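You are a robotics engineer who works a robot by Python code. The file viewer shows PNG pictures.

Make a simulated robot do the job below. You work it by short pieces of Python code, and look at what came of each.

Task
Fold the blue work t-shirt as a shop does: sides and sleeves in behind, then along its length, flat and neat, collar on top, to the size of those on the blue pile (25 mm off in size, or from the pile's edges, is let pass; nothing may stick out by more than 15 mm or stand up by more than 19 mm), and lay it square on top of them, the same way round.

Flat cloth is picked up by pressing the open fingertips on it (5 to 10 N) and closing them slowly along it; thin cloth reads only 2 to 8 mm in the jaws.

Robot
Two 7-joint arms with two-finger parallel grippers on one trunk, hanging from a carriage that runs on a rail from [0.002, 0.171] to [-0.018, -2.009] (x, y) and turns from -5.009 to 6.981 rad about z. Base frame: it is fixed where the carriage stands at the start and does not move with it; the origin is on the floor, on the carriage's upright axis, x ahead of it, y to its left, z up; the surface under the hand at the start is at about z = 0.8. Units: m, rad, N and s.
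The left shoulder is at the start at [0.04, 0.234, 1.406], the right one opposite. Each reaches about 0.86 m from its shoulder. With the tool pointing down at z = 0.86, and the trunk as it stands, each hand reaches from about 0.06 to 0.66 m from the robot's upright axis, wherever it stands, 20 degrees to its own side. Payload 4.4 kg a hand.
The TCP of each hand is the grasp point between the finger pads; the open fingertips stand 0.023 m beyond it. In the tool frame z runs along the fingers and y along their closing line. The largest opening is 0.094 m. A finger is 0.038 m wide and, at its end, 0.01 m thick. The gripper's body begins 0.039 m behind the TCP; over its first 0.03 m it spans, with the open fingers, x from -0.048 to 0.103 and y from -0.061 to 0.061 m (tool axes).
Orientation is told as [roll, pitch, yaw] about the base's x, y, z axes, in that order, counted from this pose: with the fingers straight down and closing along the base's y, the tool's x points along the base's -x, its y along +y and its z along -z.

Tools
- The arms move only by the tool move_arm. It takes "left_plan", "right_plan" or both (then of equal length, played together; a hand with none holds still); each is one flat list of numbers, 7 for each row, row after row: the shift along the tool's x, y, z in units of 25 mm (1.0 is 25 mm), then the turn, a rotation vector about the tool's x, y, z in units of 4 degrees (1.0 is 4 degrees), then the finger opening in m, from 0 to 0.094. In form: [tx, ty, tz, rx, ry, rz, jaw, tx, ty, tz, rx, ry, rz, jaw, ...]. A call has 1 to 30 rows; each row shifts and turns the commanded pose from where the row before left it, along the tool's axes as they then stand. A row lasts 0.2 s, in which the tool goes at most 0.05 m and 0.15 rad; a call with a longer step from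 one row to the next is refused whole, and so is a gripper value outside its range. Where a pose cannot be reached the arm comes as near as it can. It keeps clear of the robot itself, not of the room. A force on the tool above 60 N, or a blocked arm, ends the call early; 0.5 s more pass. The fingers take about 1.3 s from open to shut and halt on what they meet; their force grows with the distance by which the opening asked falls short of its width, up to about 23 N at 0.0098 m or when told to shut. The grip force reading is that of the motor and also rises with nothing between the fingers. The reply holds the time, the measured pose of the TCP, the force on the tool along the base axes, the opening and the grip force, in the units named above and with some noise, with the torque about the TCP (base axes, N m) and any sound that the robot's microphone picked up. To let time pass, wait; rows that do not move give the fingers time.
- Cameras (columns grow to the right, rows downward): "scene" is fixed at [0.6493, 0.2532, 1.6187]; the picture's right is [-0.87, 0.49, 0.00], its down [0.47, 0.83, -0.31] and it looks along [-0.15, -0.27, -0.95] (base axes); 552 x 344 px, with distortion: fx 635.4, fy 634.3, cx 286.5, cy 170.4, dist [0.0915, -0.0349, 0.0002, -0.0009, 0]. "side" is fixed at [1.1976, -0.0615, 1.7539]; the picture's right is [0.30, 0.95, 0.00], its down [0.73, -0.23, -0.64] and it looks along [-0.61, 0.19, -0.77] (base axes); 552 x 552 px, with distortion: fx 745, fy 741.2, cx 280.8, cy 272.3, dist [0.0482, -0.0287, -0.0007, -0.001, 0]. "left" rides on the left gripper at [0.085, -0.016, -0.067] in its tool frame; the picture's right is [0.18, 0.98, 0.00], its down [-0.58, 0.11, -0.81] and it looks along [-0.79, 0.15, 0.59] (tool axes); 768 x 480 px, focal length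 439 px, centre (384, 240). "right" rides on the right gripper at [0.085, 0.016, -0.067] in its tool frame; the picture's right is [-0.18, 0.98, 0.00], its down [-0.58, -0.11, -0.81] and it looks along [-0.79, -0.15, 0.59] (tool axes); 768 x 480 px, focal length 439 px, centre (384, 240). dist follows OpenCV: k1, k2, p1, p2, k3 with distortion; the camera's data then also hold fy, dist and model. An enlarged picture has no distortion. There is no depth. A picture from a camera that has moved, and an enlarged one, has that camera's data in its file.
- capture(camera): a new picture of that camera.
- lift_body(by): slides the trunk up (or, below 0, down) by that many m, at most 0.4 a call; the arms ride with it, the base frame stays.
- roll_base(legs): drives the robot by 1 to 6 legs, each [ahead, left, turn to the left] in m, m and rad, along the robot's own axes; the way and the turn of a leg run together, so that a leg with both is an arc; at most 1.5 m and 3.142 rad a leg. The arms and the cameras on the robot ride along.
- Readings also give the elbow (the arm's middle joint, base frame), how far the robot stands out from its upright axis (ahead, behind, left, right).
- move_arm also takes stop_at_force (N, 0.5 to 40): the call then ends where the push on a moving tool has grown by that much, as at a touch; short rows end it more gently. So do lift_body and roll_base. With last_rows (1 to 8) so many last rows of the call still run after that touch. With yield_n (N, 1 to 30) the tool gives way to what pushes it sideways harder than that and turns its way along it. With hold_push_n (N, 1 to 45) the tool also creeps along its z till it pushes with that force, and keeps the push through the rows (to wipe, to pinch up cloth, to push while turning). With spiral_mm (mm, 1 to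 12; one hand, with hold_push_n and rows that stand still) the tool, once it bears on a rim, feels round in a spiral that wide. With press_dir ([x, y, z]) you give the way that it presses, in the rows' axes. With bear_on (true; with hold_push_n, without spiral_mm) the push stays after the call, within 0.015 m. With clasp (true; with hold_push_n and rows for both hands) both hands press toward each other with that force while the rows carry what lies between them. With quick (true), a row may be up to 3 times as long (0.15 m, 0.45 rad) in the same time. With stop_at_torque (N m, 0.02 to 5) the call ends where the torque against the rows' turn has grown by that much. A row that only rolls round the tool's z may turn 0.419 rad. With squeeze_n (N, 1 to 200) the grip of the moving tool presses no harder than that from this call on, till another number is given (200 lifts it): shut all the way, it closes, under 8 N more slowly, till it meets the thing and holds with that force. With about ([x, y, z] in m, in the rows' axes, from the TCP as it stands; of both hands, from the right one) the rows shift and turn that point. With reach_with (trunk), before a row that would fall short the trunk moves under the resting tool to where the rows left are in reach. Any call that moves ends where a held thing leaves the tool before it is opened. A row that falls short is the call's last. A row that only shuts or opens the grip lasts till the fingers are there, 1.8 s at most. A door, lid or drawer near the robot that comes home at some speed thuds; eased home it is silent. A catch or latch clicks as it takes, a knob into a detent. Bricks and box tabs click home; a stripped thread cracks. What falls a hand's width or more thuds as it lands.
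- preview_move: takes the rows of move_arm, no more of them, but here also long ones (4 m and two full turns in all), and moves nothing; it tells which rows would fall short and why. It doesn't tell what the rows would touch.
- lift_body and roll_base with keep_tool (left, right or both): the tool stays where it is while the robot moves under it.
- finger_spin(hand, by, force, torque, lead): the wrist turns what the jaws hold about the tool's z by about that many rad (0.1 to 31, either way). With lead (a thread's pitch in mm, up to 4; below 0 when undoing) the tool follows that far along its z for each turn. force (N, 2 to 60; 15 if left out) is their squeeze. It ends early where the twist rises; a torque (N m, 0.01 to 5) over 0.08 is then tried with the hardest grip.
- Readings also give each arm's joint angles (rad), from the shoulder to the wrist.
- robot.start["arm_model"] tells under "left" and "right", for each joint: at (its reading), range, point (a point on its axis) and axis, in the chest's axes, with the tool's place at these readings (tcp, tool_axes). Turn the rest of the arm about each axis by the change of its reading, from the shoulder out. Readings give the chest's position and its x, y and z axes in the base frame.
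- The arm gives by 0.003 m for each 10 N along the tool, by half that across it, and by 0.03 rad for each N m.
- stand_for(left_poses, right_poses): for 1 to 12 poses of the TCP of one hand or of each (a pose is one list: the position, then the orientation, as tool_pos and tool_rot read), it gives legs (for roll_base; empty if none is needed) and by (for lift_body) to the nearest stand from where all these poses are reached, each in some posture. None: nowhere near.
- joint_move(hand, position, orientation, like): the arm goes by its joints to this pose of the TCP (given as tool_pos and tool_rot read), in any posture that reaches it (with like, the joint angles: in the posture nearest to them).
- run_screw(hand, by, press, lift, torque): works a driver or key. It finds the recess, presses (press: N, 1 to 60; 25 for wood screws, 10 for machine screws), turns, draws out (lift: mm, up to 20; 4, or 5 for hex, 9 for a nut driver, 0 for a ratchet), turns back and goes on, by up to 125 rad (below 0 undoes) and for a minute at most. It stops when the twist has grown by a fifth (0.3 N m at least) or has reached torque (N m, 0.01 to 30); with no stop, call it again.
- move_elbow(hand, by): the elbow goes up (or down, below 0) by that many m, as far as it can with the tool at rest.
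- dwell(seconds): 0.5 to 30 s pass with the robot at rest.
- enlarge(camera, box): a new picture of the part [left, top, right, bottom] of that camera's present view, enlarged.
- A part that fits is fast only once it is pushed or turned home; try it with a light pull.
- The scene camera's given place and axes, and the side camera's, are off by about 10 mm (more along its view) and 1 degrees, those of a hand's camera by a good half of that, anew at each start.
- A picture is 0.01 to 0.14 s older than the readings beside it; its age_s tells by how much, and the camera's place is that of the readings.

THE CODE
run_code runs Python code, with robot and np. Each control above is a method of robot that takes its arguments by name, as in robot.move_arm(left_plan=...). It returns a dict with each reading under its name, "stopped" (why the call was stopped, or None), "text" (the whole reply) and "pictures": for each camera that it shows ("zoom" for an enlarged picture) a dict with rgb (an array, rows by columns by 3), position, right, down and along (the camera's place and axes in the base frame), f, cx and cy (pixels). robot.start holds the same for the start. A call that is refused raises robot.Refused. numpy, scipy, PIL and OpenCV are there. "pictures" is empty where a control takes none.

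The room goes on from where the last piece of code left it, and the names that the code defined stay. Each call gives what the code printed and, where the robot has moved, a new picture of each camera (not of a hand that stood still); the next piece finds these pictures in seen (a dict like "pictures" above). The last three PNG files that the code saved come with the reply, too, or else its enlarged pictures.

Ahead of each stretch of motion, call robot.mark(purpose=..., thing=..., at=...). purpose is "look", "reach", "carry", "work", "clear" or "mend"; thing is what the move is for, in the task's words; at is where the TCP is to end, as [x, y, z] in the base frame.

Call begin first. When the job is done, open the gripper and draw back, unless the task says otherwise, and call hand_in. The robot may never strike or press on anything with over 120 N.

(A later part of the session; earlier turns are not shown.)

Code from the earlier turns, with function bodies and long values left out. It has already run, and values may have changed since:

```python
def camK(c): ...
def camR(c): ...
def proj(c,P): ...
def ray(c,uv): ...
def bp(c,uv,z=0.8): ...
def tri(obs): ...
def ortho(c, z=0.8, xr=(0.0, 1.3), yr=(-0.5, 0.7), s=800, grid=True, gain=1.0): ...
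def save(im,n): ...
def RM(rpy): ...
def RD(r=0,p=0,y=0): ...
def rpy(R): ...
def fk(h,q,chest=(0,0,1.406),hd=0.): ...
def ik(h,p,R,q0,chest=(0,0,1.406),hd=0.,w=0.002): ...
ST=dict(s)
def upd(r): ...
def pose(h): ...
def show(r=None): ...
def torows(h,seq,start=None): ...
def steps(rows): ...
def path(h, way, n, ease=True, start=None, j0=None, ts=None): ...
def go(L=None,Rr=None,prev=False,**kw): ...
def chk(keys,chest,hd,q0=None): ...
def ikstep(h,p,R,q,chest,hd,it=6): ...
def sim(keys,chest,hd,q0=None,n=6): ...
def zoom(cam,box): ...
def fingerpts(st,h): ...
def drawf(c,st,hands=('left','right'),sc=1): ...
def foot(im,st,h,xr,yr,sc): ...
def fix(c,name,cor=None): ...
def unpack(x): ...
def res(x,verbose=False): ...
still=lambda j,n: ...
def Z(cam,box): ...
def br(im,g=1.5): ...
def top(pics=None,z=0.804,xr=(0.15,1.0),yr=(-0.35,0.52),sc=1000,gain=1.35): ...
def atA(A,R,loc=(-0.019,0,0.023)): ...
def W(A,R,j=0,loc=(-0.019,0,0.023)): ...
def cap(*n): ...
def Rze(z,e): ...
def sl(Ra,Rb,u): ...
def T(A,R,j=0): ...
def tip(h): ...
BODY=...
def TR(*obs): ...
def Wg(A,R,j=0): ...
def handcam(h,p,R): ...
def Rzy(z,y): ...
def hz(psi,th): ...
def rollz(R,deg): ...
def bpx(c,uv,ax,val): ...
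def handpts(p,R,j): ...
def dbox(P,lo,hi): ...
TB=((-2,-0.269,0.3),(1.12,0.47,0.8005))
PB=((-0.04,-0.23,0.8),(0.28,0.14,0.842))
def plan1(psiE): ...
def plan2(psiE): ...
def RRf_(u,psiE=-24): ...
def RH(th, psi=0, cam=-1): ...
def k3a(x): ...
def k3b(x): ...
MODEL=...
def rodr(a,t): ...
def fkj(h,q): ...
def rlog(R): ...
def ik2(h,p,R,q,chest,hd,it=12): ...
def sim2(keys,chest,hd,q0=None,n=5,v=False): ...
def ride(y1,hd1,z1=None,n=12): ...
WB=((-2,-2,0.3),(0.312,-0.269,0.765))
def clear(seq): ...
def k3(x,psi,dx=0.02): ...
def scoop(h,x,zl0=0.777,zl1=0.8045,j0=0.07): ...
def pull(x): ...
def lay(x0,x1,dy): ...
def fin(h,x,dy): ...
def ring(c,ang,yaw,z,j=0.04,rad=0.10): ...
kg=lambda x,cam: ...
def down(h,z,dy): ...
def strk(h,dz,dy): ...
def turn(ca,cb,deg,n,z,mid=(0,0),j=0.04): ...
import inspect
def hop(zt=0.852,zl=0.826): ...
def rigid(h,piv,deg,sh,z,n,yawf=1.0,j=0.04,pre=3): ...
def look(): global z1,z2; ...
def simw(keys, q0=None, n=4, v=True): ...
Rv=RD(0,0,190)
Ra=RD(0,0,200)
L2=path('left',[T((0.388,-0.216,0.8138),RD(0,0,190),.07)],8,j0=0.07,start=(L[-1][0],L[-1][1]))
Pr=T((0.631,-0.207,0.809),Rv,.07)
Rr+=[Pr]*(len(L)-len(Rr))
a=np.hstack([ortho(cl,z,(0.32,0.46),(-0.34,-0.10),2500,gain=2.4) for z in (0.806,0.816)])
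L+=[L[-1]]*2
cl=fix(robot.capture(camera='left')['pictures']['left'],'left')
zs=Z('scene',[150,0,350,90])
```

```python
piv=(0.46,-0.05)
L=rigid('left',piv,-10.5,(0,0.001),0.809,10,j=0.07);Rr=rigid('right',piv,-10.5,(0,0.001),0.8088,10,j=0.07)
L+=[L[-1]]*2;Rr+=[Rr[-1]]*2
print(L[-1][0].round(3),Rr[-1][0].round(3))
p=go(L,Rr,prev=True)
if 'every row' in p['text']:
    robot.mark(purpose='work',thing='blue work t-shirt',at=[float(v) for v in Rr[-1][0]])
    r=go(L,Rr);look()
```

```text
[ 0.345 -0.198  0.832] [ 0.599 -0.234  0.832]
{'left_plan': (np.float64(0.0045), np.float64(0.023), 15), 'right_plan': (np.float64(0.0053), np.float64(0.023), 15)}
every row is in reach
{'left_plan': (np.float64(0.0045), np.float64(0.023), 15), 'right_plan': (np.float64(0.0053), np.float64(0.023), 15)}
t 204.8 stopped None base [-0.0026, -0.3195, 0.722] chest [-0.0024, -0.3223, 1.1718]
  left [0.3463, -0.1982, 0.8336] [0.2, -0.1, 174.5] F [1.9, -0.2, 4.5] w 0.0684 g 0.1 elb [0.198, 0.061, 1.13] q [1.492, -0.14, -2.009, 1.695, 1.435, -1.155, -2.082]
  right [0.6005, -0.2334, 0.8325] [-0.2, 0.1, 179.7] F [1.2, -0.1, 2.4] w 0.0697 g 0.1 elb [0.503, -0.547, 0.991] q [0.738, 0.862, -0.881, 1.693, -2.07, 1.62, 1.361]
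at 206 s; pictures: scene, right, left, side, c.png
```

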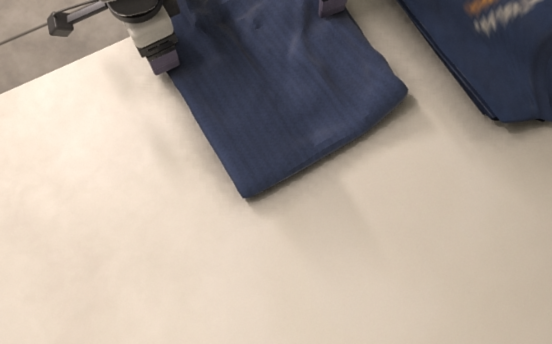

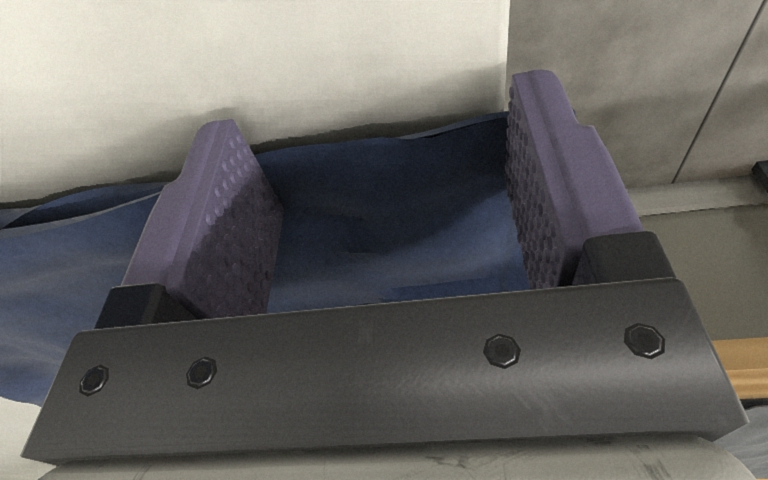

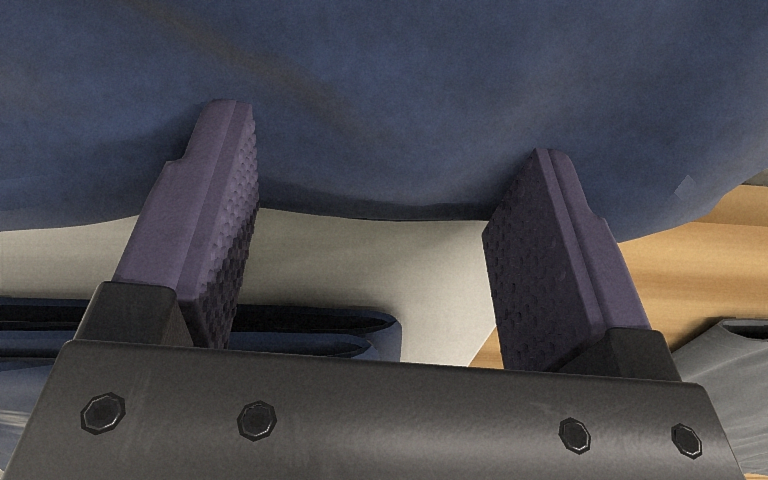

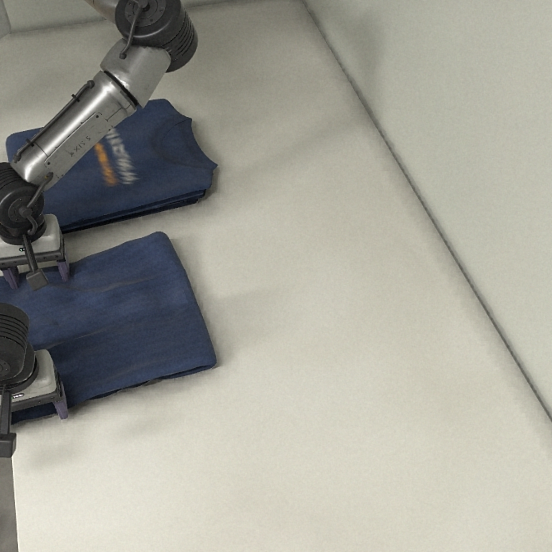

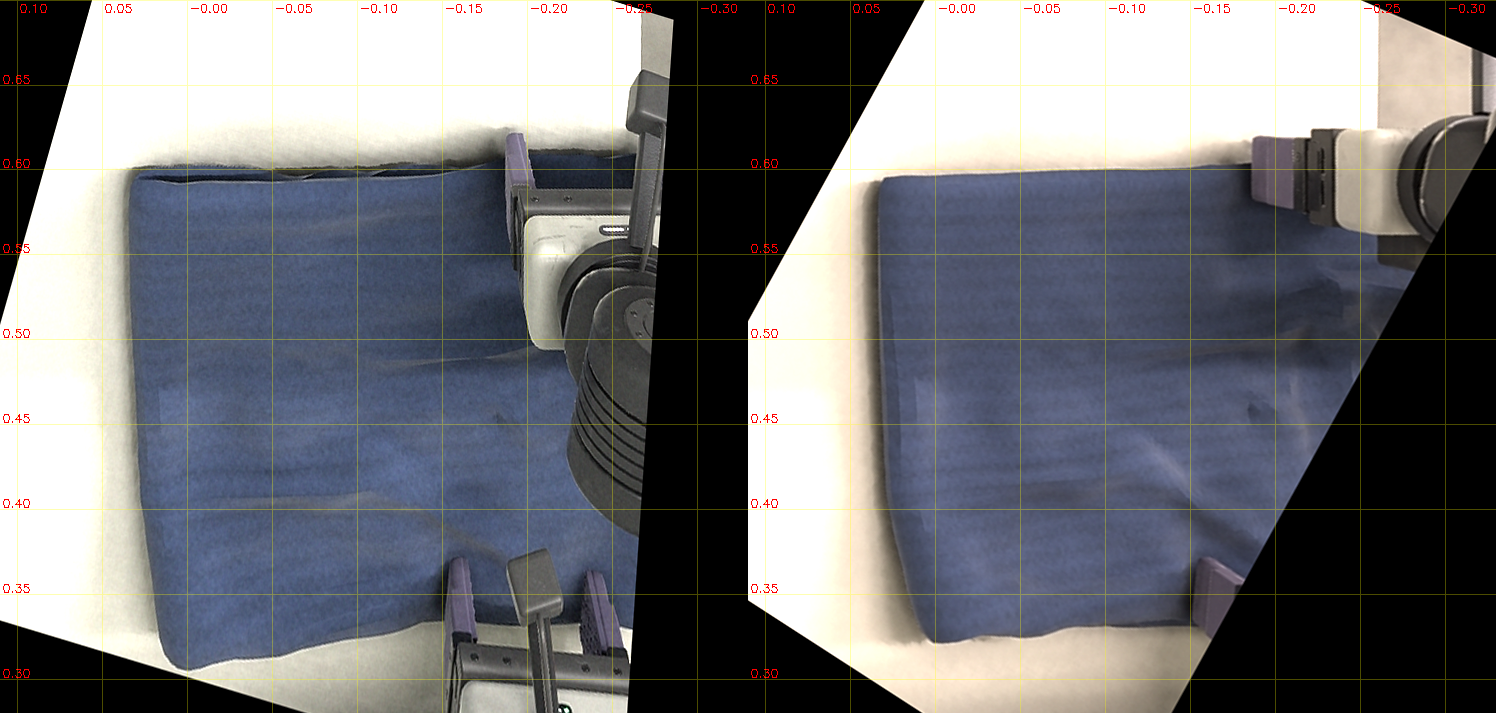

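```python
print(RH(14,0,1).round(2),RH(90,0,1).round(2),RH(130,0,1).round(2),RD(0,0,180).round(2),sep='\n')
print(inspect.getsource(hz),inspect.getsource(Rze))
def RP(th,psi=0): # tool pitched by th from +y through down to -y, camera on +x, whole turned by psi about z (ccw)
    return rodr(np.array([0,0,1.]),np.radians(psi))@rodr(np.array([1.,0,0]),-np.radians(th-90))@RD(0,0,180)
print(np.abs(RP(14)-RH(14,0,1)).max())
HW=0.103
def two(c,th,psi=0,j=0,hw=None):
    hw=hw or HW;d=hw*np.array([np.cos(np.radians(psi)),np.sin(np.radians(psi)),0]);c=np.array(c,float)
    return T(c-d,RP(th,psi),j),T(c+d,RP(th,psi),j)
def seqf(yg,hg,zg,yt,ht,zt,ye,he,ze,pt=55,pe=125):
    S0=(-0.322,0.722,1.172);G=(yg,hg,zg);Tp=(yt,ht,zt);E=(ye,he,ze)
    mid=lambda a,b,u:tuple(np.array(a)*(1-u)+np.array(b)*u)
    return [S0+two((0.47,-0.21,0.865),88,hw=0.125),G+(None,None),G+two((0.465,-0.35,0.83),30),G+two((0.465,-0.271,0.808),14),
      G+two((0.465,-0.23,1.0),(14+pt)/2),G+two((0.465,-0.215,1.17),pt),Tp+two((0.131,-0.212,1.17),pt,3.5),
      Tp+two((0.128,-0.16,1.10),pt+10,3.5),mid(Tp,E,.5)+two((0.122,-0.06,1.0),(pt+pe)/2,3.5),E+two((0.116,0.04,0.90),pe-10,3.5),E+two((0.113,0.092,0.853),pe,3.5),E+two((0.11,0.17,0.87),pe,3.5)]
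st,w=simw(seqf(-0.70,0.722,1.172,-0.75,1.3,1.3,-0.4,1.3,1.3));print(w)
```

```text
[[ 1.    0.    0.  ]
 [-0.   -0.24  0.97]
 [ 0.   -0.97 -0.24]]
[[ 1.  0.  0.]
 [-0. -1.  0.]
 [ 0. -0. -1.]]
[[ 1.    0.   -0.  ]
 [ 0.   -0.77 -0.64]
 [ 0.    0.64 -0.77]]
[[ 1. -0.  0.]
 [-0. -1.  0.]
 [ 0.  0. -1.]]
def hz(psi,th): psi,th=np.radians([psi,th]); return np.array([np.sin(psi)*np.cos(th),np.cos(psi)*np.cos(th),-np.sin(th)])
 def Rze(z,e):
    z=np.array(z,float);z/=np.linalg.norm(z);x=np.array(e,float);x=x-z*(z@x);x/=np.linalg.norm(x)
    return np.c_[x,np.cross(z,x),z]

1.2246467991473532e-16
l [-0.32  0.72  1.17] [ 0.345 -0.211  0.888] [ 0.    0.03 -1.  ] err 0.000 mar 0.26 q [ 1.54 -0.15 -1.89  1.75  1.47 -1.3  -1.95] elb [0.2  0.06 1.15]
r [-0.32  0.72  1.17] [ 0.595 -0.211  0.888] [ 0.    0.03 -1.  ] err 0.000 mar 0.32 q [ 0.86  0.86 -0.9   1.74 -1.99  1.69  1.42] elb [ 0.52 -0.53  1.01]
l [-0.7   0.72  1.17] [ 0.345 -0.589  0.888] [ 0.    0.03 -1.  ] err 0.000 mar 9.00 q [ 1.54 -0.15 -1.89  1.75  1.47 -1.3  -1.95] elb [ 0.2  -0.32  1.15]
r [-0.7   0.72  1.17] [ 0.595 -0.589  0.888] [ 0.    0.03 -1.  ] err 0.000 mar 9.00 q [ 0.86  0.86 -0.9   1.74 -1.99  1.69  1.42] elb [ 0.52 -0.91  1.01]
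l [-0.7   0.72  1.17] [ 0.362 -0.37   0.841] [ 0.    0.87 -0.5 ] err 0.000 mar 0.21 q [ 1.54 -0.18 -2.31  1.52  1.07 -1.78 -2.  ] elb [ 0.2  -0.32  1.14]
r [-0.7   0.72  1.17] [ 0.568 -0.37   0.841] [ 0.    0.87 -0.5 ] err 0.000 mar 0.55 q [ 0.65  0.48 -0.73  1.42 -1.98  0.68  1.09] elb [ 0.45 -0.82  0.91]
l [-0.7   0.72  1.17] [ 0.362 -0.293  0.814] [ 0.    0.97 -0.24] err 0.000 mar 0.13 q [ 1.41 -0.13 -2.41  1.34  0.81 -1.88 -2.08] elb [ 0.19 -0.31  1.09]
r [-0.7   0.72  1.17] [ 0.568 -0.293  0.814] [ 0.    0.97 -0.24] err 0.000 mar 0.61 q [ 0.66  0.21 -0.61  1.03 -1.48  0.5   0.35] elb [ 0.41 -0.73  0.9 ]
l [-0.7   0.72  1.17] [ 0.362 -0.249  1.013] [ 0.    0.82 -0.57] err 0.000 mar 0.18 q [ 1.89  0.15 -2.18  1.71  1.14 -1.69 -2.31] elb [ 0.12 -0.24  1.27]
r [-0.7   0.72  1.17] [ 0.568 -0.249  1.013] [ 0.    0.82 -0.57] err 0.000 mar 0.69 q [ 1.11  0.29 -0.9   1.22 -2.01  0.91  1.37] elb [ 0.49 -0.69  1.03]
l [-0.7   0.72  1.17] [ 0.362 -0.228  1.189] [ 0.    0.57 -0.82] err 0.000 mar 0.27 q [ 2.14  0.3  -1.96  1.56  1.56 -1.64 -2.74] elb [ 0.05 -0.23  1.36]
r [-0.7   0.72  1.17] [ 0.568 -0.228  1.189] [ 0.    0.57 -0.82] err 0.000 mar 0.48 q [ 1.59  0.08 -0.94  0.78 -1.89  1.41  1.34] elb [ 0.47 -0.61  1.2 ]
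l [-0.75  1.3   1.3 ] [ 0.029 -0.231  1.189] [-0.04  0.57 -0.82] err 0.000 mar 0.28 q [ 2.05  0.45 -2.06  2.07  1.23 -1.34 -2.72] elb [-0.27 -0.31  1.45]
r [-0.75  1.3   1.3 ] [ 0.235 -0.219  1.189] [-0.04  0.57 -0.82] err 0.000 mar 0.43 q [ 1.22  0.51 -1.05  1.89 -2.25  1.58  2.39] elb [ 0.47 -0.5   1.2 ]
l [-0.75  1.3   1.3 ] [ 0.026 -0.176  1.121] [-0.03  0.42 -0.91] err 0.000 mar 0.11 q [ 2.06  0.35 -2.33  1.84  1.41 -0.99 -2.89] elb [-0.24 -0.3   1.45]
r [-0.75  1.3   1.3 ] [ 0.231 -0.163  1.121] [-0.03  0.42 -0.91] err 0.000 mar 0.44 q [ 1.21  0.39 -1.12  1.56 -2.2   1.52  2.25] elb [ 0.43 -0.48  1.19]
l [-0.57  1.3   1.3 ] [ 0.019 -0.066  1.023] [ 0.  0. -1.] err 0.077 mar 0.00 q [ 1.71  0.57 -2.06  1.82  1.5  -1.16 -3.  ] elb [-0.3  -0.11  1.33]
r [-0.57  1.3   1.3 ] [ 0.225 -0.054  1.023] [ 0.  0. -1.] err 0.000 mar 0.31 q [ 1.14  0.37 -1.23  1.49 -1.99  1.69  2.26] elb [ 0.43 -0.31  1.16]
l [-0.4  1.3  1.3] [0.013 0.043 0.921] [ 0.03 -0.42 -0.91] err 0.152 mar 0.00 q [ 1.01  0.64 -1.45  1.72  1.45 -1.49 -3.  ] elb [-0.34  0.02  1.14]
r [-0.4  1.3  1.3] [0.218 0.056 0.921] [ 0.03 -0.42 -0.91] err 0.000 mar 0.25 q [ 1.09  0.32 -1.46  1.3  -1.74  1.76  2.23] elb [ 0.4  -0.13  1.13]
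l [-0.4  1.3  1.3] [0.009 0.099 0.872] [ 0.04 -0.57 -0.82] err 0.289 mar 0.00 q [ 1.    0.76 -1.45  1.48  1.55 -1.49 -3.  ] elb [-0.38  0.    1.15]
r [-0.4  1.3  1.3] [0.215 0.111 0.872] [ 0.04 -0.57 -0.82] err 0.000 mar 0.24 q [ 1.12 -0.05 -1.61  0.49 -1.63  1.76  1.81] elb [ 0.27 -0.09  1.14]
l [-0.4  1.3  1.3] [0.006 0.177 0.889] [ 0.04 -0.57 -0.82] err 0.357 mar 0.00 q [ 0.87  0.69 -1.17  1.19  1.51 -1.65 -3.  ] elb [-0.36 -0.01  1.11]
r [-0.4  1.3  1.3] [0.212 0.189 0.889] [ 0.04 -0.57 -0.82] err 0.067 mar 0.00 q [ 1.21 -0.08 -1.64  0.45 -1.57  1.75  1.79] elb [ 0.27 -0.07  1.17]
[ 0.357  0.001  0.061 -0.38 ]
at 206 s; pictures: none, as the robot has not moved
```

```python
print(MODEL['left'][5].round(2).tolist(),MODEL['right'][5].round(2).tolist());print(ST['trunk travel left (down, up)'],ST['stands out']);print(TB,PB,WB);print(BODY.round(3).tolist())
for th in (14,20,25,30):
  for cam in(1,-1):
    R_=RH(th,0,cam);nn_=np.array([0,np.sin(np.radians(th)),np.cos(np.radians(th))])
    seq=[T(np.array([0.362,-0.2712,zl])+nn_*j/2,R_,j) for zl,j in((0.772,0.07),(0.777,0.07),(0.79,0.04),(0.8045,0.008))]
    print(th,cam,clear(seq))
cl=fix(seen['left'],'left');cr=fix(seen['right'],'right')
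save(np.hstack([ortho(c,0.76,(-0.3,0.45),(-0.75,-0.15),1000,gain=1.3) for c in (cl,cr)]),'a.png')
```

```text
[[-1.15, 2.97], [-0.4, 2.57], [-2.57, 2.57], [0.03, 2.51], [-2.86, 2.86], [-2.01, 2.01], [-3.0, 3.0]] [[-1.15, 2.97], [-0.4, 2.57], [-2.57, 2.57], [0.03, 2.51], [-2.86, 2.86], [-2.01, 2.01], [-3.0, 3.0]]
[-0.309, 0.461] [0.59, 0.09, 0.3, 0.59]
((-2, -0.269, 0.3), (1.12, 0.47, 0.8005)) ((-0.04, -0.23, 0.8), (0.28, 0.14, 0.842)) ((-2, -2, 0.3), (0.312, -0.269, 0.765))
[[-0.026, -0.053, -0.039], [-0.026, -0.053, -0.09], [-0.026, 0.053, -0.039], [-0.026, 0.053, -0.09], [0.026, -0.053, -0.039], [0.026, -0.053, -0.09], [0.026, 0.053, -0.039], [0.026, 0.053, -0.09], [-0.048, -0.018, -0.039], [-0.048, -0.018, -0.075], [-0.048, 0.018, -0.039], [-0.048, 0.018, -0.075], [0.067, -0.034, -0.05], [0.067, -0.034, -0.087], [0.067, 0.034, -0.05], [0.067, 0.034, -0.087], [0.103, -0.034, -0.05], [0.103, -0.034, -0.087], [0.103, 0.034, -0.05], [0.103, 0.034, -0.087]]
14 1 table: finger 0.002 body 0.058 | pile 0.067 | wall 0.724 | board 0.024 rows [0 0 0 0 0]
14 -1 table: finger 0.002 body 0.058 | pile 0.067 | wall 0.724 | board 0.024 rows [0 0 0 0 0]
20 1 table: finger 0.002 body 0.055 | pile 0.065 | wall 0.716 | board 0.027 rows [2 0 0 0 0]
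20 -1 table: finger 0.002 body 0.055 | pile 0.065 | wall 0.716 | board 0.027 rows [2 0 0 0 0]
25 1 table: finger 0.002 body 0.053 | pile 0.063 | wall 0.709 | board 0.029 rows [0 0 0 0 0]
25 -1 table: finger 0.002 body 0.053 | pile 0.063 | wall 0.709 | board 0.029 rows [0 0 0 0 0]
30 1 table: finger 0.002 body 0.050 | pile 0.063 | wall 0.703 | board 0.031 rows [0 0 0 0 0]
30 -1 table: finger 0.002 body 0.050 | pile 0.063 | wall 0.703 | board 0.031 rows [0 0 0 0 0]
at 206 s; pictures: a.png
```

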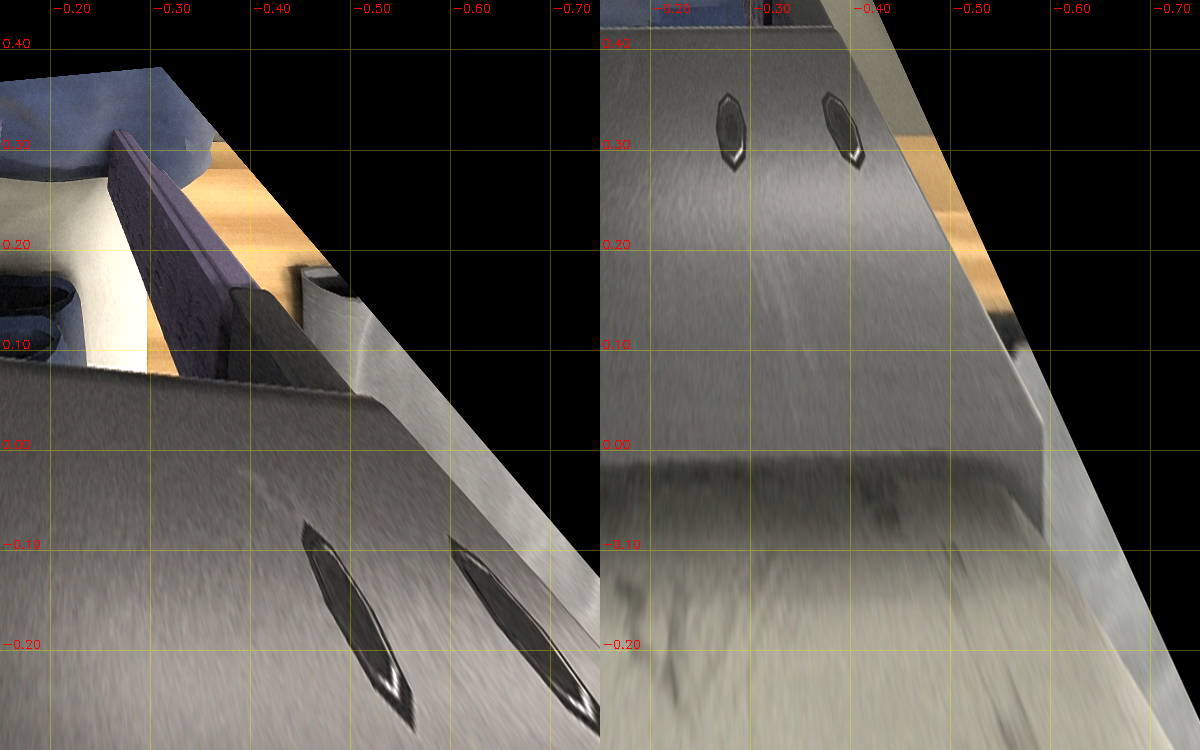

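```python
FL=rodr(np.array([0,0,1.]),np.pi)
def RPh(h,th,psi=0): return RP(th,psi)@FL if h=='left' else RP(th,psi)
def two(c,th,psi=0,j=0,hw=None):
    hw=hw or HW;d=hw*np.array([np.cos(np.radians(psi)),np.sin(np.radians(psi)),0]);c=np.array(c,float)
    return T(c-d,RPh('left',th,psi),j),T(c+d,RPh('right',th,psi),j)
qg={'left':np.array([1.41,-0.13,-2.41,1.34,0.81,-1.88,1.06]),'right':np.array([0.66,0.21,-0.61,1.03,-1.48,0.5,0.35])}
def body_ok(st):
    return True
def lay(pt,pe):
    return [two((0.131,-0.212,1.165),pt,3.5),two((0.128,-0.16,1.095),pt+(pe-pt)*.2,3.5),two((0.122,-0.06,0.995),pt+(pe-pt)*.5,3.5),two((0.116,0.04,0.90),pt+(pe-pt)*.85,3.5),two((0.113,0.092,0.853),pe,3.5),two((0.11,0.15,0.855),pe,3.5)]
import time,itertools
t0=time.time()
res=[]
for yg,hg,zg in itertools.product((-0.62,-0.68,-0.74),(0.722,0.9,1.1),(1.172,1.27)):
    G=(yg,hg,zg)
    s,w0=simw([G+two((0.465,-0.271,0.808),16)],q0=((-0.70,0.722,1.172),qg),n=4,v=False)
    s,w=simw([G+two((0.465,-0.271,0.808),16),G+two((0.465,-0.23,1.0),32),G+two((0.465,-0.215,1.165),50),G+two((0.3,-0.212,1.165),50,2),G+lay(50,90)[0],G+lay(50,90)[1],G+lay(50,90)[2]],q0=s,n=2,v=False)
    print(G,w)
print(time.time()-t0)
```

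```text
(-0.62, 0.722, 1.172) [ 0.072  0.001 -0.083 -0.297]
(-0.62, 0.722, 1.27) [ 0.131  0.001 -0.064 -0.277]
(-0.62, 0.9, 1.172) [ 0.025  0.001 -0.101 -0.288]
(-0.62, 0.9, 1.27) [ 0.103  0.001 -0.338  0.039]
(-0.62, 1.1, 1.172) [ 0.068  0.001 -0.126 -0.291]
(-0.62, 1.1, 1.27) [ 0.096  0.001 -0.296 -0.003]
(-0.68, 0.722, 1.172) [ 0.133  0.001 -0.146 -0.301]
(-0.68, 0.722, 1.27) [ 0.145  0.001 -0.13  -0.282]
(-0.68, 0.9, 1.172) [ 0.     0.037 -0.159 -0.292]
(-0.68, 0.9, 1.27) [ 0.026  0.001 -0.146 -0.273]
(-0.68, 1.1, 1.172) [ 0.023  0.001 -0.182 -0.294]
(-0.68, 1.1, 1.27) [ 0.063  0.001 -0.346 -0.005]
(-0.74, 0.722, 1.172) [ 0.23   0.001 -0.202 -0.299]
(-0.74, 0.722, 1.27) [ 0.24   0.001 -0.179 -0.288]
(-0.74, 0.9, 1.172) [ 0.099  0.001 -0.214 -0.295]
(-0.74, 0.9, 1.27) [ 0.102  0.001 -0.199 -0.285]
(-0.74, 1.1, 1.172) [ 0.     0.105 -0.236 -0.294]
(-0.74, 1.1, 1.27) [ 0.045  0.001 -0.229 -0.289]
1.1494345664978027
at 206 s; pictures: none, as the robot has not moved
```

```python
res=[]
for yg,hg,zg in itertools.product((-0.70,-0.73,-0.76,-0.79),(0.95,1.02,1.1,1.18,1.26),(1.13,1.172,1.21)):
    G=(yg,hg,zg)
    s,w0=simw([G+two((0.465,-0.271,0.808),16)],q0=((-0.70,0.722,1.172),qg),n=4,v=False)
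    s1,w1=simw([G+two((0.465,-0.34,0.80),18),G+two((0.465,-0.271,0.808),16)],q0=s,n=2,v=False)
    s,w=simw([G+two((0.465,-0.23,1.0),32),G+two((0.465,-0.215,1.165),50),G+two((0.3,-0.212,1.165),50,2),G+lay(50,100)[0],G+lay(50,100)[1],G+lay(50,100)[2]],q0=s1,n=2,v=False)
    res.append((min(w[1],w1[1])-5*max(w[0],w1[0]),G,w1,w,s))
res.sort(key=lambda r:-r[0])
for r_ in res[:12]: print(round(r_[0],3),r_[1],r_[2],r_[3])
s=res[0][4]
for pe in (90,110,125):
  out=[]
  for ye,he in itertools.product((-0.5,-0.45,-0.4,-0.35,-0.3),(0.9,1.1,1.3,1.5)):
    E=(ye,he,s[0][2]);ll=lay(50,pe)
    s2,w=simw([E+('k','k')]+[E+k for k in ll[3:]],q0=s,n=4,v=False);out.append((round(w[1]-5*w[0],3),E,w))
  out.sort(key=lambda r:-r[0]);print(pe,*out[:5],sep='\n  ')
```

```text
0.064 (-0.73, 1.1, 1.172) [ 0.     0.064 -0.41   0.049] [ 0.     0.101 -0.226 -0.295]
0.048 (-0.7, 1.02, 1.172) [ 0.     0.048 -0.347  0.08 ] [ 0.     0.099 -0.19  -0.296]
0.025 (-0.73, 1.1, 1.21) [ 0.     0.025 -0.436  0.056] [ 0.     0.071 -0.223 -0.293]
0.01 (-0.73, 1.18, 1.13) [ 0.     0.01  -0.412  0.044] [ 0.     0.111 -0.241 -0.296]
0.001 (-0.7, 1.02, 1.13) [ 0.     0.001 -0.327  0.103] [ 0.     0.123 -0.196 -0.298]
-0.004 (-0.73, 1.1, 1.13) [ 0.     0.09  -0.381  0.046] [ 0.001  0.001 -0.231 -0.296]
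-0.034 (-0.7, 1.1, 1.172) [ 0.     0.037 -0.396  0.048] [ 0.007  0.001 -0.199 -0.296]
-0.044 (-0.76, 1.18, 1.13) [ 0.     0.032 -0.433  0.044] [ 0.012  0.016 -0.267 -0.295]
-0.044 (-0.76, 1.18, 1.172) [ 0.002  0.001 -0.458  0.048] [ 0.009  0.115 -0.264 -0.295]
-0.049 (-0.7, 0.95, 1.172) [ 0.     0.063 -0.33   0.117] [ 0.01   0.001 -0.182 -0.296]
-0.049 (-0.7, 1.18, 1.13) [ 0.01   0.001 -0.394  0.045] [ 0.     0.048 -0.215 -0.297]
-0.054 (-0.7, 0.95, 1.21) [ 0.     0.084 -0.348  0.094] [ 0.011  0.001 -0.177 -0.292]
90
  (np.float64(0.263), (-0.5, 1.3, np.float64(1.172)), array([ 0.   ,  0.263, -0.026, -0.298]))
  (np.float64(0.255), (-0.5, 1.5, np.float64(1.172)), array([ 0.   ,  0.255, -0.07 , -0.298]))
  (np.float64(0.182), (-0.45, 1.3, np.float64(1.172)), array([ 0.   ,  0.182,  0.022, -0.298]))
  (np.float64(0.145), (-0.45, 1.5, np.float64(1.172)), array([ 0.   ,  0.145, -0.02 , -0.298]))
  (np.float64(0.076), (-0.4, 1.3, np.float64(1.172)), array([ 0.   ,  0.076,  0.071, -0.297]))
110
  (np.float64(0.145), (-0.45, 1.5, np.float64(1.172)), array([ 0.   ,  0.145, -0.022, -0.302]))
  (np.float64(0.076), (-0.4, 1.3, np.float64(1.172)), array([ 0.   ,  0.076,  0.07 , -0.305]))
  (np.float64(-0.034), (-0.45, 1.3, np.float64(1.172)), array([ 0.008,  0.006,  0.023, -0.304]))
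  (np.float64(-0.034), (-0.4, 1.5, np.float64(1.172)), array([ 0.007,  0.001,  0.028, -0.305]))
  (np.float64(-0.049), (-0.35, 1.3, np.float64(1.172)), array([ 0.01 ,  0.001,  0.122, -0.304]))
125
  (np.float64(0.056), (-0.4, 1.3, np.float64(1.172)), array([ 0.004,  0.076,  0.07 , -0.307]))
  (np.float64(-0.034), (-0.4, 1.5, np.float64(1.172)), array([ 0.007,  0.001,  0.025, -0.307]))
  (np.float64(-0.039), (-0.45, 1.5, np.float64(1.172)), array([ 0.009,  0.006, -0.022, -0.304]))
  (np.float64(-0.049), (-0.35, 1.3, np.float64(1.172)), array([ 0.01 ,  0.001,  0.122, -0.309]))
  (np.float64(-0.25), (-0.45, 1.3, np.float64(1.172)), array([ 0.06 ,  0.05 ,  0.021, -0.305]))
at 206 s; pictures: none, as the robot has not moved
```

```python
for G in ((-0.72,1.05,1.172),):
    ll=lay(50,110);E=(-0.42,1.35,1.172)
    s,w0=simw([G+two((0.465,-0.271,0.808),18)],q0=((-0.70,0.722,1.172),qg),n=4,v=False)
    s,w=simw([G+two((0.465,-0.34,0.80),18),G+two((0.465,-0.271,0.808),18),G+two((0.465,-0.23,1.0),32),G+two((0.465,-0.215,1.165),50),G+two((0.3,-0.212,1.165),50,2),G+ll[0],G+ll[1],G+ll[2],E+('k','k')]+[E+k for k in ll[3:]],q0=s,n=3);print(w)
```

```text
l [-0.72  1.05  1.17] [ 0.362 -0.362  0.807] [ 0.    0.95 -0.31] err 0.000 mar 0.10 q [ 0.88 -0.3  -1.7   1.06 -0.2  -1.9   0.36] elb [ 0.07 -0.41  0.95]
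r [-0.72  1.05  1.17] [ 0.568 -0.362  0.807] [ 0.    0.95 -0.31] err 0.000 mar 0.99 q [ 0.31  0.77 -0.54  1.53 -1.66  0.27  0.86] elb [ 0.49 -0.83  0.91]
l [-0.72  1.05  1.17] [ 0.362 -0.293  0.815] [ 0.    0.95 -0.31] err 0.000 mar 0.13 q [ 0.9  -0.23 -1.59  1.03 -0.26 -1.77  0.29] elb [ 0.05 -0.38  0.95]
r [-0.72  1.05  1.17] [ 0.568 -0.293  0.815] [ 0.    0.95 -0.31] err 0.000 mar 1.03 q [ 0.48  0.63 -0.59  1.36 -1.73  0.32  0.89] elb [ 0.48 -0.76  0.91]
l [-0.72  1.05  1.17] [ 0.362 -0.25   1.012] [ 0.    0.85 -0.53] err 0.000 mar 0.10 q [ 0.92 -0.25 -0.94  1.37 -0.43 -1.91 -0.36] elb [ 0.06 -0.37  0.97]
r [-0.72  1.05  1.17] [ 0.568 -0.25   1.012] [ 0.    0.85 -0.53] err 0.000 mar 0.72 q [ 0.85  0.66 -0.59  1.54 -2.14  0.95  1.52] elb [ 0.53 -0.69  0.99]
l [-0.72  1.05  1.17] [ 0.362 -0.23   1.183] [ 0.    0.64 -0.77] err 0.044 mar 0.00 q [ 1.22 -0.4  -0.49  1.21 -0.35 -2.01 -0.66] elb [ 0.11 -0.36  1.08]
r [-0.72  1.05  1.17] [ 0.568 -0.23   1.183] [ 0.    0.64 -0.77] err 0.000 mar 0.49 q [ 1.35  0.54 -0.69  1.28 -2.04  1.51  1.55] elb [ 0.53 -0.6   1.12]
l [-0.72  1.05  1.17] [ 0.198 -0.23   1.183] [-0.02  0.64 -0.77] err 0.107 mar 0.00 q [ 0.9  -0.4  -0.22  1.88 -0.97 -2.01 -1.36] elb [ 0.09 -0.4   0.98]
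r [-0.72  1.05  1.17] [ 0.403 -0.223  1.183] [-0.02  0.64 -0.77] err 0.000 mar 0.40 q [ 1.32  0.42 -0.78  1.63 -2.12  1.61  1.93] elb [ 0.51 -0.57  1.11]
l [-0.72  1.05  1.17] [ 0.029 -0.233  1.183] [-0.04  0.64 -0.77] err 0.111 mar 0.00 q [ 0.89 -0.4   0.03  2.3  -1.21 -2.01 -1.94] elb [ 0.08 -0.39  0.98]
r [-0.72  1.05  1.17] [ 0.235 -0.22   1.183] [-0.04  0.64 -0.77] err 0.000 mar 0.32 q [ 1.38  0.19 -0.94  1.76 -2.2   1.69  2.27] elb [ 0.44 -0.5   1.12]
l [-0.72  1.05  1.17] [ 0.026 -0.177  1.115] [-0.03  0.47 -0.88] err 0.098 mar 0.00 q [ 0.86 -0.4   0.26  2.15 -1.07 -2.01 -1.88] elb [ 0.07 -0.39  0.97]
r [-0.72  1.05  1.17] [ 0.231 -0.164  1.115] [-0.03  0.47 -0.88] err 0.000 mar 0.34 q [ 1.39  0.09 -1.05  1.44 -2.13  1.63  2.15] elb [ 0.41 -0.48  1.12]
l [-0.72  1.05  1.17] [ 0.019 -0.07   1.018] [-0.01  0.17 -0.98] err 0.019 mar 0.00 q [ 1.   -0.4   0.66  1.68 -0.96 -2.01 -1.8 ] elb [ 0.08 -0.36  1.  ]
r [-0.72  1.05  1.17] [ 0.225 -0.058  1.018] [-0.01  0.17 -0.98] err 0.016 mar 0.00 q [ 1.58 -0.4  -1.55  0.22 -1.6   1.37  1.62] elb [ 0.23 -0.43  1.17]
l [-0.42  1.35  1.17] [ 0.013 -0.065  1.018] [-0.02  0.19 -0.98] err 0.198 mar 0.00 q [ 0.19 -0.4  -0.43  2.39 -1.09 -2.01 -1.74] elb [-0.05 -0.27  0.84]
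r [-0.42  1.35  1.17] [ 0.23  -0.066  1.018] [-0.01  0.21 -0.98] err 0.000 mar 0.17 q [ 1.47  0.8  -1.44  2.34 -1.78  1.6   2.82] elb [ 0.54 -0.21  1.15]
l [-0.42  1.35  1.17] [0.013 0.038 0.923] [ 0.01 -0.19 -0.98] err 0.238 mar 0.00 q [ 0.45 -0.4   0.11  1.92 -0.85 -2.01 -1.72] elb [-0.05 -0.19  0.87]
r [-0.42  1.35  1.17] [0.219 0.051 0.923] [ 0.01 -0.19 -0.98] err 0.000 mar 0.30 q [ 1.39  0.51 -1.56  1.65 -1.59  1.63  2.44] elb [ 0.46 -0.14  1.11]
l [-0.42  1.35  1.17] [0.01  0.094 0.875] [ 0.02 -0.34 -0.94] err 0.213 mar 0.00 q [ 0.63 -0.4   0.38  1.56 -0.81 -2.01 -1.67] elb [-0.04 -0.14  0.91]
r [-0.42  1.35  1.17] [0.215 0.106 0.875] [ 0.02 -0.34 -0.94] err 0.000 mar 0.34 q [ 1.36  0.31 -1.63  1.21 -1.51  1.66  2.2 ] elb [ 0.39 -0.1   1.09]
l [-0.42  1.35  1.17] [0.007 0.152 0.877] [ 0.02 -0.34 -0.94] err 0.148 mar 0.00 q [ 0.83 -0.4   0.56  1.28 -0.81 -2.01 -1.61] elb [-0.04 -0.09  0.95]
r [-0.42  1.35  1.17] [0.212 0.164 0.877] [ 0.02 -0.34 -0.94] err 0.000 mar 0.33 q [ 1.39  0.13 -1.67  0.82 -1.48  1.68  1.99] elb [ 0.33 -0.08  1.1 ]
[ 0.238  0.001 -0.076 -0.05 ]
at 206 s; pictures: none, as the robot has not moved
```

```python
def back(c,psi,Tt,G):
    a=G[1]-Tt[1];d=np.array(c[:2])-[-0.004,Tt[0]];d=np.array([[np.cos(a),-np.sin(a)],[np.sin(a),np.cos(a)]])@d
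    return (d[0]-0.004,d[1]+G[0],c[2]),psi+np.degrees(a)
def full(G,Tt,E,pt=50,pe=110,v=False,pg=18):
    S0=(-0.322,0.722,1.172);ll=lay(pt,pe);c,ps=back((0.131,-0.212,1.18),3.5,Tt,G)
    l0=T((0.345,-0.21,0.865),RD(0,0,-100),0.07);l1=T((0.345,-0.21,0.865),RD(0,0,0),0.07)
    a,b=two((0.47,-0.21,0.865),88,hw=0.125)
    s,w0=simw([S0+(l0,b),S0+(l1,b),G+(None,None),G+two((0.465,-0.40,0.83),40),G+two((0.465,-0.34,0.80),pg),G+two((0.465,-0.271,0.808),pg)],n=4,v=v)
    s,w1=simw([G+two((0.465,-0.23,1.0),32),G+two((0.455,-0.225,1.12),pt-5,ps*.25),G+two(c,pt,ps),Tt+(None,None),Tt+ll[0],Tt+ll[1],Tt+ll[2]],q0=s,n=3,v=v)
    s,w2=simw([E+('k','k')]+[E+k for k in ll[3:]],q0=s,n=4,v=v)
    return w0,w1,w2
res=[]
for yg,hg,yt,ht in itertools.product((-0.68,-0.73,-0.78),(0.722,0.85),(-0.68,-0.73,-0.78),(1.1,1.25,1.4)):
    G=(yg,hg,1.172);Tt=(yt,ht,1.172);w=full(G,Tt,(-0.44,1.38,1.172));res.append((round(min(w[0][1],w[1][1])-5*max(w[0][0],w[1][0]),3),G,Tt,w))
res.sort(key=lambda r:-r[0])
for r_ in res[:12]: print(r_)
```

```text
(np.float64(0.203), (-0.78, 0.85, 1.172), (-0.68, 1.25, 1.172), (array([0.   , 0.203, 0.072, 0.121]), array([ 0.   ,  0.279, -0.205, -0.295]), array([ 0.   ,  0.251,  0.016, -0.3  ])))
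(np.float64(0.203), (-0.78, 0.85, 1.172), (-0.68, 1.4, 1.172), (array([0.   , 0.203, 0.072, 0.121]), array([ 0.   ,  0.272, -0.231, -0.294]), array([ 0.   ,  0.248,  0.016, -0.303])))
(np.float64(0.203), (-0.78, 0.85, 1.172), (-0.73, 1.25, 1.172), (array([0.   , 0.203, 0.072, 0.121]), array([ 0.   ,  0.291, -0.25 , -0.294]), array([ 0.   ,  0.252,  0.016, -0.302])))
(np.float64(0.203), (-0.78, 0.85, 1.172), (-0.73, 1.4, 1.172), (array([0.   , 0.203, 0.072, 0.121]), array([ 0.   ,  0.291, -0.277, -0.293]), array([ 0.   ,  0.252,  0.015, -0.305])))
(np.float64(0.203), (-0.78, 0.85, 1.172), (-0.78, 1.4, 1.172), (array([0.   , 0.203, 0.072, 0.121]), array([ 0.   ,  0.291, -0.276, -0.29 ]), array([ 0.   ,  0.252,  0.015, -0.306])))
(np.float64(0.178), (-0.78, 0.722, 1.172), (-0.68, 1.25, 1.172), (array([0.   , 0.178, 0.072, 0.148]), array([ 0.   ,  0.26 , -0.205, -0.293]), array([ 0.   ,  0.25 ,  0.017, -0.298])))
(np.float64(0.178), (-0.78, 0.722, 1.172), (-0.68, 1.4, 1.172), (array([0.   , 0.178, 0.072, 0.148]), array([ 0.   ,  0.26 , -0.232, -0.292]), array([ 0.   ,  0.248,  0.016, -0.3  ])))
(np.float64(0.178), (-0.78, 0.722, 1.172), (-0.73, 1.25, 1.172), (array([0.   , 0.178, 0.072, 0.148]), array([ 0.   ,  0.26 , -0.251, -0.292]), array([ 0.   ,  0.252,  0.017, -0.299])))
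(np.float64(0.178), (-0.78, 0.722, 1.172), (-0.73, 1.4, 1.172), (array([0.   , 0.178, 0.072, 0.148]), array([ 0.  ,  0.26, -0.26, -0.29]), array([ 0.   ,  0.252,  0.016, -0.301])))
(np.float64(0.178), (-0.78, 0.722, 1.172), (-0.78, 1.4, 1.172), (array([0.   , 0.178, 0.072, 0.148]), array([ 0.   ,  0.26 , -0.26 , -0.288]), array([ 0.   ,  0.252,  0.016, -0.301])))
(np.float64(0.174), (-0.78, 0.722, 1.172), (-0.68, 1.1, 1.172), (array([0.   , 0.178, 0.072, 0.148]), array([ 0.   ,  0.174, -0.183, -0.292]), array([ 0.   ,  0.252,  0.018, -0.294])))
(np.float64(0.174), (-0.78, 0.85, 1.172), (-0.68, 1.1, 1.172), (array([0.   , 0.203, 0.072, 0.121]), array([ 0.   ,  0.174, -0.182, -0.294]), array([ 0.   ,  0.252,  0.017, -0.296])))
at 206 s; pictures: none, as the robot has not moved
```

```python
G=(-0.76,0.80,1.172);Tt=(-0.72,1.30,1.172);E=(-0.45,1.38,1.172)
print(back((0.131,-0.212,1.18),3.5,Tt,G))
print(full(G,Tt,E,v=True))
```

```text
((np.float64(0.3580218194661355), np.float64(-0.37891050627125805), 1.18), np.float64(-25.14788975654116))
l [-0.32  0.72  1.17] [ 0.345 -0.21   0.888] [ 0.  0. -1.] err 0.000 mar 0.27 q [ 1.48 -0.11 -1.84  1.75  1.43 -1.33 -0.57] elb [0.19 0.07 1.13]
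r [-0.32  0.72  1.17] [ 0.595 -0.211  0.888] [ 0.    0.03 -1.  ] err 0.000 mar 0.32 q [ 0.86  0.86 -0.9   1.74 -1.99  1.69  1.42] elb [ 0.52 -0.53  1.01]
l [-0.32  0.72  1.17] [ 0.345 -0.21   0.888] [ 0.  0. -1.] err 0.000 mar 0.29 q [ 1.37 -0.09 -1.75  1.75  1.35 -1.45  1.15] elb [0.19 0.07 1.09]
r [-0.32  0.72  1.17] [ 0.595 -0.211  0.888] [ 0.    0.03 -1.  ] err 0.000 mar 0.33 q [ 0.89  0.87 -0.96  1.74 -1.97  1.66  1.43] elb [ 0.52 -0.53  1.02]
l [-0.76  0.8   1.17] [ 0.335 -0.621  0.888] [ 0.  0. -1.] err 0.000 mar 9.00 q [ 1.37 -0.09 -1.75  1.75  1.35 -1.45  1.15] elb [ 0.15 -0.35  1.09]
r [-0.76  0.8   1.17] [ 0.585 -0.602  0.888] [-0.    0.03 -1.  ] err 0.000 mar 9.00 q [ 0.89  0.87 -0.96  1.74 -1.97  1.66  1.43] elb [ 0.54 -0.93  1.02]
l [-0.76  0.8   1.17] [ 0.362 -0.418  0.845] [ 0.    0.77 -0.64] err 0.000 mar 0.27 q [ 1.51 -0.13 -2.17  1.51  1.02 -1.69  1.  ] elb [ 0.16 -0.36  1.13]
r [-0.76  0.8   1.17] [ 0.568 -0.418  0.845] [ 0.    0.77 -0.64] err 0.000 mar 0.55 q [ 0.71  0.57 -0.8   1.47 -2.08  0.81  1.31] elb [ 0.48 -0.86  0.94]
l [-0.76  0.8   1.17] [ 0.362 -0.362  0.807] [ 0.    0.95 -0.31] err 0.000 mar 0.17 q [ 1.37 -0.18 -2.34  1.29  0.76 -1.83  0.98] elb [ 0.17 -0.38  1.08]
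r [-0.76  0.8   1.17] [ 0.568 -0.362  0.807] [ 0.    0.95 -0.31] err 0.000 mar 0.79 q [ 0.64  0.38 -0.71  1.16 -1.57  0.42  0.6 ] elb [ 0.44 -0.81  0.9 ]
l [-0.76  0.8   1.17] [ 0.362 -0.293  0.815] [ 0.    0.95 -0.31] err 0.000 mar 0.19 q [ 1.37 -0.05 -2.28  1.25  0.64 -1.76  0.87] elb [ 0.14 -0.34  1.08]
r [-0.76  0.8   1.17] [ 0.568 -0.293  0.815] [ 0.    0.95 -0.31] err 0.000 mar 0.60 q [ 0.77  0.2  -0.69  0.88 -1.51  0.45  0.44] elb [ 0.42 -0.73  0.92]
l [-0.76  0.8   1.17] [ 0.362 -0.25   1.012] [ 0.    0.85 -0.53] err 0.000 mar 0.25 q [ 1.78  0.17 -2.07  1.56  0.94 -1.69  0.64] elb [ 0.09 -0.28  1.23]
r [-0.76  0.8   1.17] [ 0.568 -0.25   1.012] [ 0.    0.85 -0.53] err 0.000 mar 0.68 q [ 1.18  0.28 -0.96  1.06 -1.95  0.78  1.34] elb [ 0.49 -0.7   1.05]
l [-0.76  0.8   1.17] [ 0.351 -0.23   1.136] [ 0.08  0.7  -0.71] err 0.000 mar 0.36 q [ 1.97  0.32 -1.92  1.58  1.2  -1.59  0.31] elb [ 0.03 -0.26  1.31]
r [-0.76  0.8   1.17] [ 0.556 -0.252  1.136] [ 0.08  0.7  -0.71] err 0.000 mar 0.63 q [ 1.44  0.23 -1.01  1.04 -2.    1.17  1.61] elb [ 0.49 -0.67  1.14]
l [-0.76  0.8   1.17] [ 0.259 -0.349  1.198] [ 0.27  0.58 -0.77] err 0.000 mar 0.39 q [ 2.17  0.49 -1.77  2.09  1.4  -1.61  0.3 ] elb [-0.05 -0.26  1.36]
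r [-0.76  0.8   1.17] [ 0.445 -0.436  1.198] [ 0.27  0.58 -0.77] err 0.000 mar 0.33 q [ 1.49  0.55 -1.02  1.95 -2.04  1.68  2.47] elb [ 0.55 -0.77  1.16]
l [-0.72  1.3   1.17] [ 0.029 -0.233  1.198] [-0.04  0.64 -0.77] err 0.000 mar 9.00 q [ 2.17  0.49 -1.77  2.09  1.4  -1.61  0.3 ] elb [-0.29 -0.3   1.36]
r [-0.72  1.3   1.17] [ 0.235 -0.22   1.198] [-0.04  0.64 -0.77] err 0.000 mar 9.00 q [ 1.49  0.55 -1.02  1.95 -2.04  1.68  2.47] elb [ 0.49 -0.47  1.16]
l [-0.72  1.3   1.17] [ 0.029 -0.233  1.183] [-0.04  0.64 -0.77] err 0.000 mar 0.41 q [ 2.16  0.49 -1.81  2.11  1.38 -1.59  0.33] elb [-0.29 -0.3   1.36]
r [-0.72  1.3   1.17] [ 0.235 -0.22   1.183] [-0.04  0.64 -0.77] err 0.000 mar 0.34 q [ 1.49  0.57 -1.06  1.97 -2.05  1.63  2.49] elb [ 0.49 -0.47  1.16]
l [-0.72  1.3   1.17] [ 0.026 -0.177  1.115] [-0.03  0.47 -0.88] err 0.000 mar 0.46 q [ 2.    0.53 -1.85  1.93  1.41 -1.45  0.16] elb [-0.29 -0.28  1.31]
r [-0.72  1.3   1.17] [ 0.231 -0.164  1.115] [-0.03  0.47 -0.88] err 0.000 mar 0.39 q [ 1.46  0.46 -1.17  1.7  -2.    1.6   2.37] elb [ 0.46 -0.45  1.14]
l [-0.72  1.3   1.17] [ 0.019 -0.07   1.018] [-0.01  0.17 -0.98] err 0.000 mar 0.61 q [ 1.76  0.47 -1.86  1.42  1.6  -1.34 -0.3 ] elb [-0.26 -0.25  1.23]
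r [-0.72  1.3   1.17] [ 0.225 -0.058  1.018] [-0.01  0.17 -0.98] err 0.000 mar 0.42 q [ 1.45  0.12 -1.27  0.9  -1.91  1.56  1.98] elb [ 0.35 -0.39  1.14]
l [-0.45  1.38  1.17] [ 0.019 -0.07   1.018] [-0.01  0.17 -0.98] err 0.000 mar 0.28 q [ 1.86  0.41 -1.84  2.24  1.53 -1.37  0.5 ] elb [-0.28 -0.01  1.26]
r [-0.45  1.38  1.17] [ 0.225 -0.058  1.018] [-0.01  0.17 -0.98] err 0.000 mar 0.28 q [ 1.33  0.75 -1.27  2.22 -1.8   1.71  2.72] elb [ 0.52 -0.22  1.11]
l [-0.45  1.38  1.17] [0.013 0.038 0.923] [ 0.01 -0.19 -0.98] err 0.000 mar 0.38 q [ 1.61  0.45 -1.88  1.73  1.76 -1.29 -0.11] elb [-0.3   0.    1.18]
r [-0.45  1.38  1.17] [0.219 0.051 0.923] [ 0.01 -0.19 -0.98] err 0.000 mar 0.31 q [ 1.33  0.49 -1.46  1.55 -1.65  1.69  2.38] elb [ 0.44 -0.15  1.09]
l [-0.45  1.38  1.17] [0.01  0.094 0.875] [ 0.02 -0.34 -0.94] err 0.000 mar 0.64 q [ 1.48  0.38 -1.86  1.36  1.89 -1.37 -0.41] elb [-0.27  0.01  1.13]
r [-0.45  1.38  1.17] [0.215 0.106 0.875] [ 0.02 -0.34 -0.94] err 0.000 mar 0.31 q [ 1.34  0.28 -1.58  1.08 -1.55  1.7   2.13] elb [ 0.37 -0.12  1.09]
l [-0.45  1.38  1.17] [0.007 0.152 0.877] [ 0.02 -0.34 -0.94] err 0.000 mar 0.55 q [ 1.47  0.3  -1.84  1.07  1.92 -1.45 -0.6 ] elb [-0.24  0.01  1.13]
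r [-0.45  1.38  1.17] [0.212 0.164 0.877] [ 0.02 -0.34 -0.94] err 0.000 mar 0.31 q [ 1.37  0.04 -1.64  0.56 -1.51  1.7   1.85] elb [ 0.29 -0.09  1.1 ]
(array([0.   , 0.173, 0.072, 0.139]), array([ 0.   ,  0.253, -0.25 , -0.292]), array([ 0.   ,  0.276,  0.006, -0.3  ]))
at 206 s; pictures: none, as the robot has not moved
```

```python
tl,tr=tip('left'),tip('right')
L=path('left',[T(tl+[0,0,0.022],RD(0,0,176),.07),T((0.345,-0.205,0.855),RD(0,0,200),.07),T((0.35,-0.22,0.88),RD(0,0,265),.07)],15,j0=0.07)
Rr=path('right',[T(tr+[0,0,0.025],RD(0,0,180),.07),T((0.602,-0.245,0.865),RP(82),.07),T((0.60,-0.25,0.885),RP(65),.07)],15,j0=0.07,ts=[2,5,12])
p=go(L,Rr,prev=True)
if 'every row' in p['text']:
    robot.mark(purpose='clear',thing='blue work t-shirt',at=[float(v) for v in L[-1][0]])
    r=go(L,Rr);look()
```

```text
{'left_plan': (np.float64(0.0221), np.float64(0.136), 15), 'right_plan': (np.float64(0.0118), np.float64(0.044), 15)}
every row is in reach
{'left_plan': (np.float64(0.0221), np.float64(0.136), 15), 'right_plan': (np.float64(0.0118), np.float64(0.044), 15)}
t 209.1 stopped None base [-0.0026, -0.3195, 0.722] chest [-0.0033, -0.3222, 1.1726]
  left [0.3484, -0.2194, 0.9009] [-0.1, 0.1, -95.1] F [-0.7, -1.1, -1.1] w 0.0686 g 0.1 elb [0.203, 0.057, 1.157] q [1.552, -0.15, -1.868, 1.744, 1.501, -1.288, -0.475]
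  right [0.5986, -0.2609, 0.9039] [-24.7, 0.1, 179.8] F [-0.4, -3.3, -3.2] w 0.0697 g 0.0 elb [0.487, -0.635, 1.027] q [0.56, 1.098, -0.639, 1.911, -1.845, 1.262, 1.306]
at 209 s; pictures: scene, right, left, side, c.png
```

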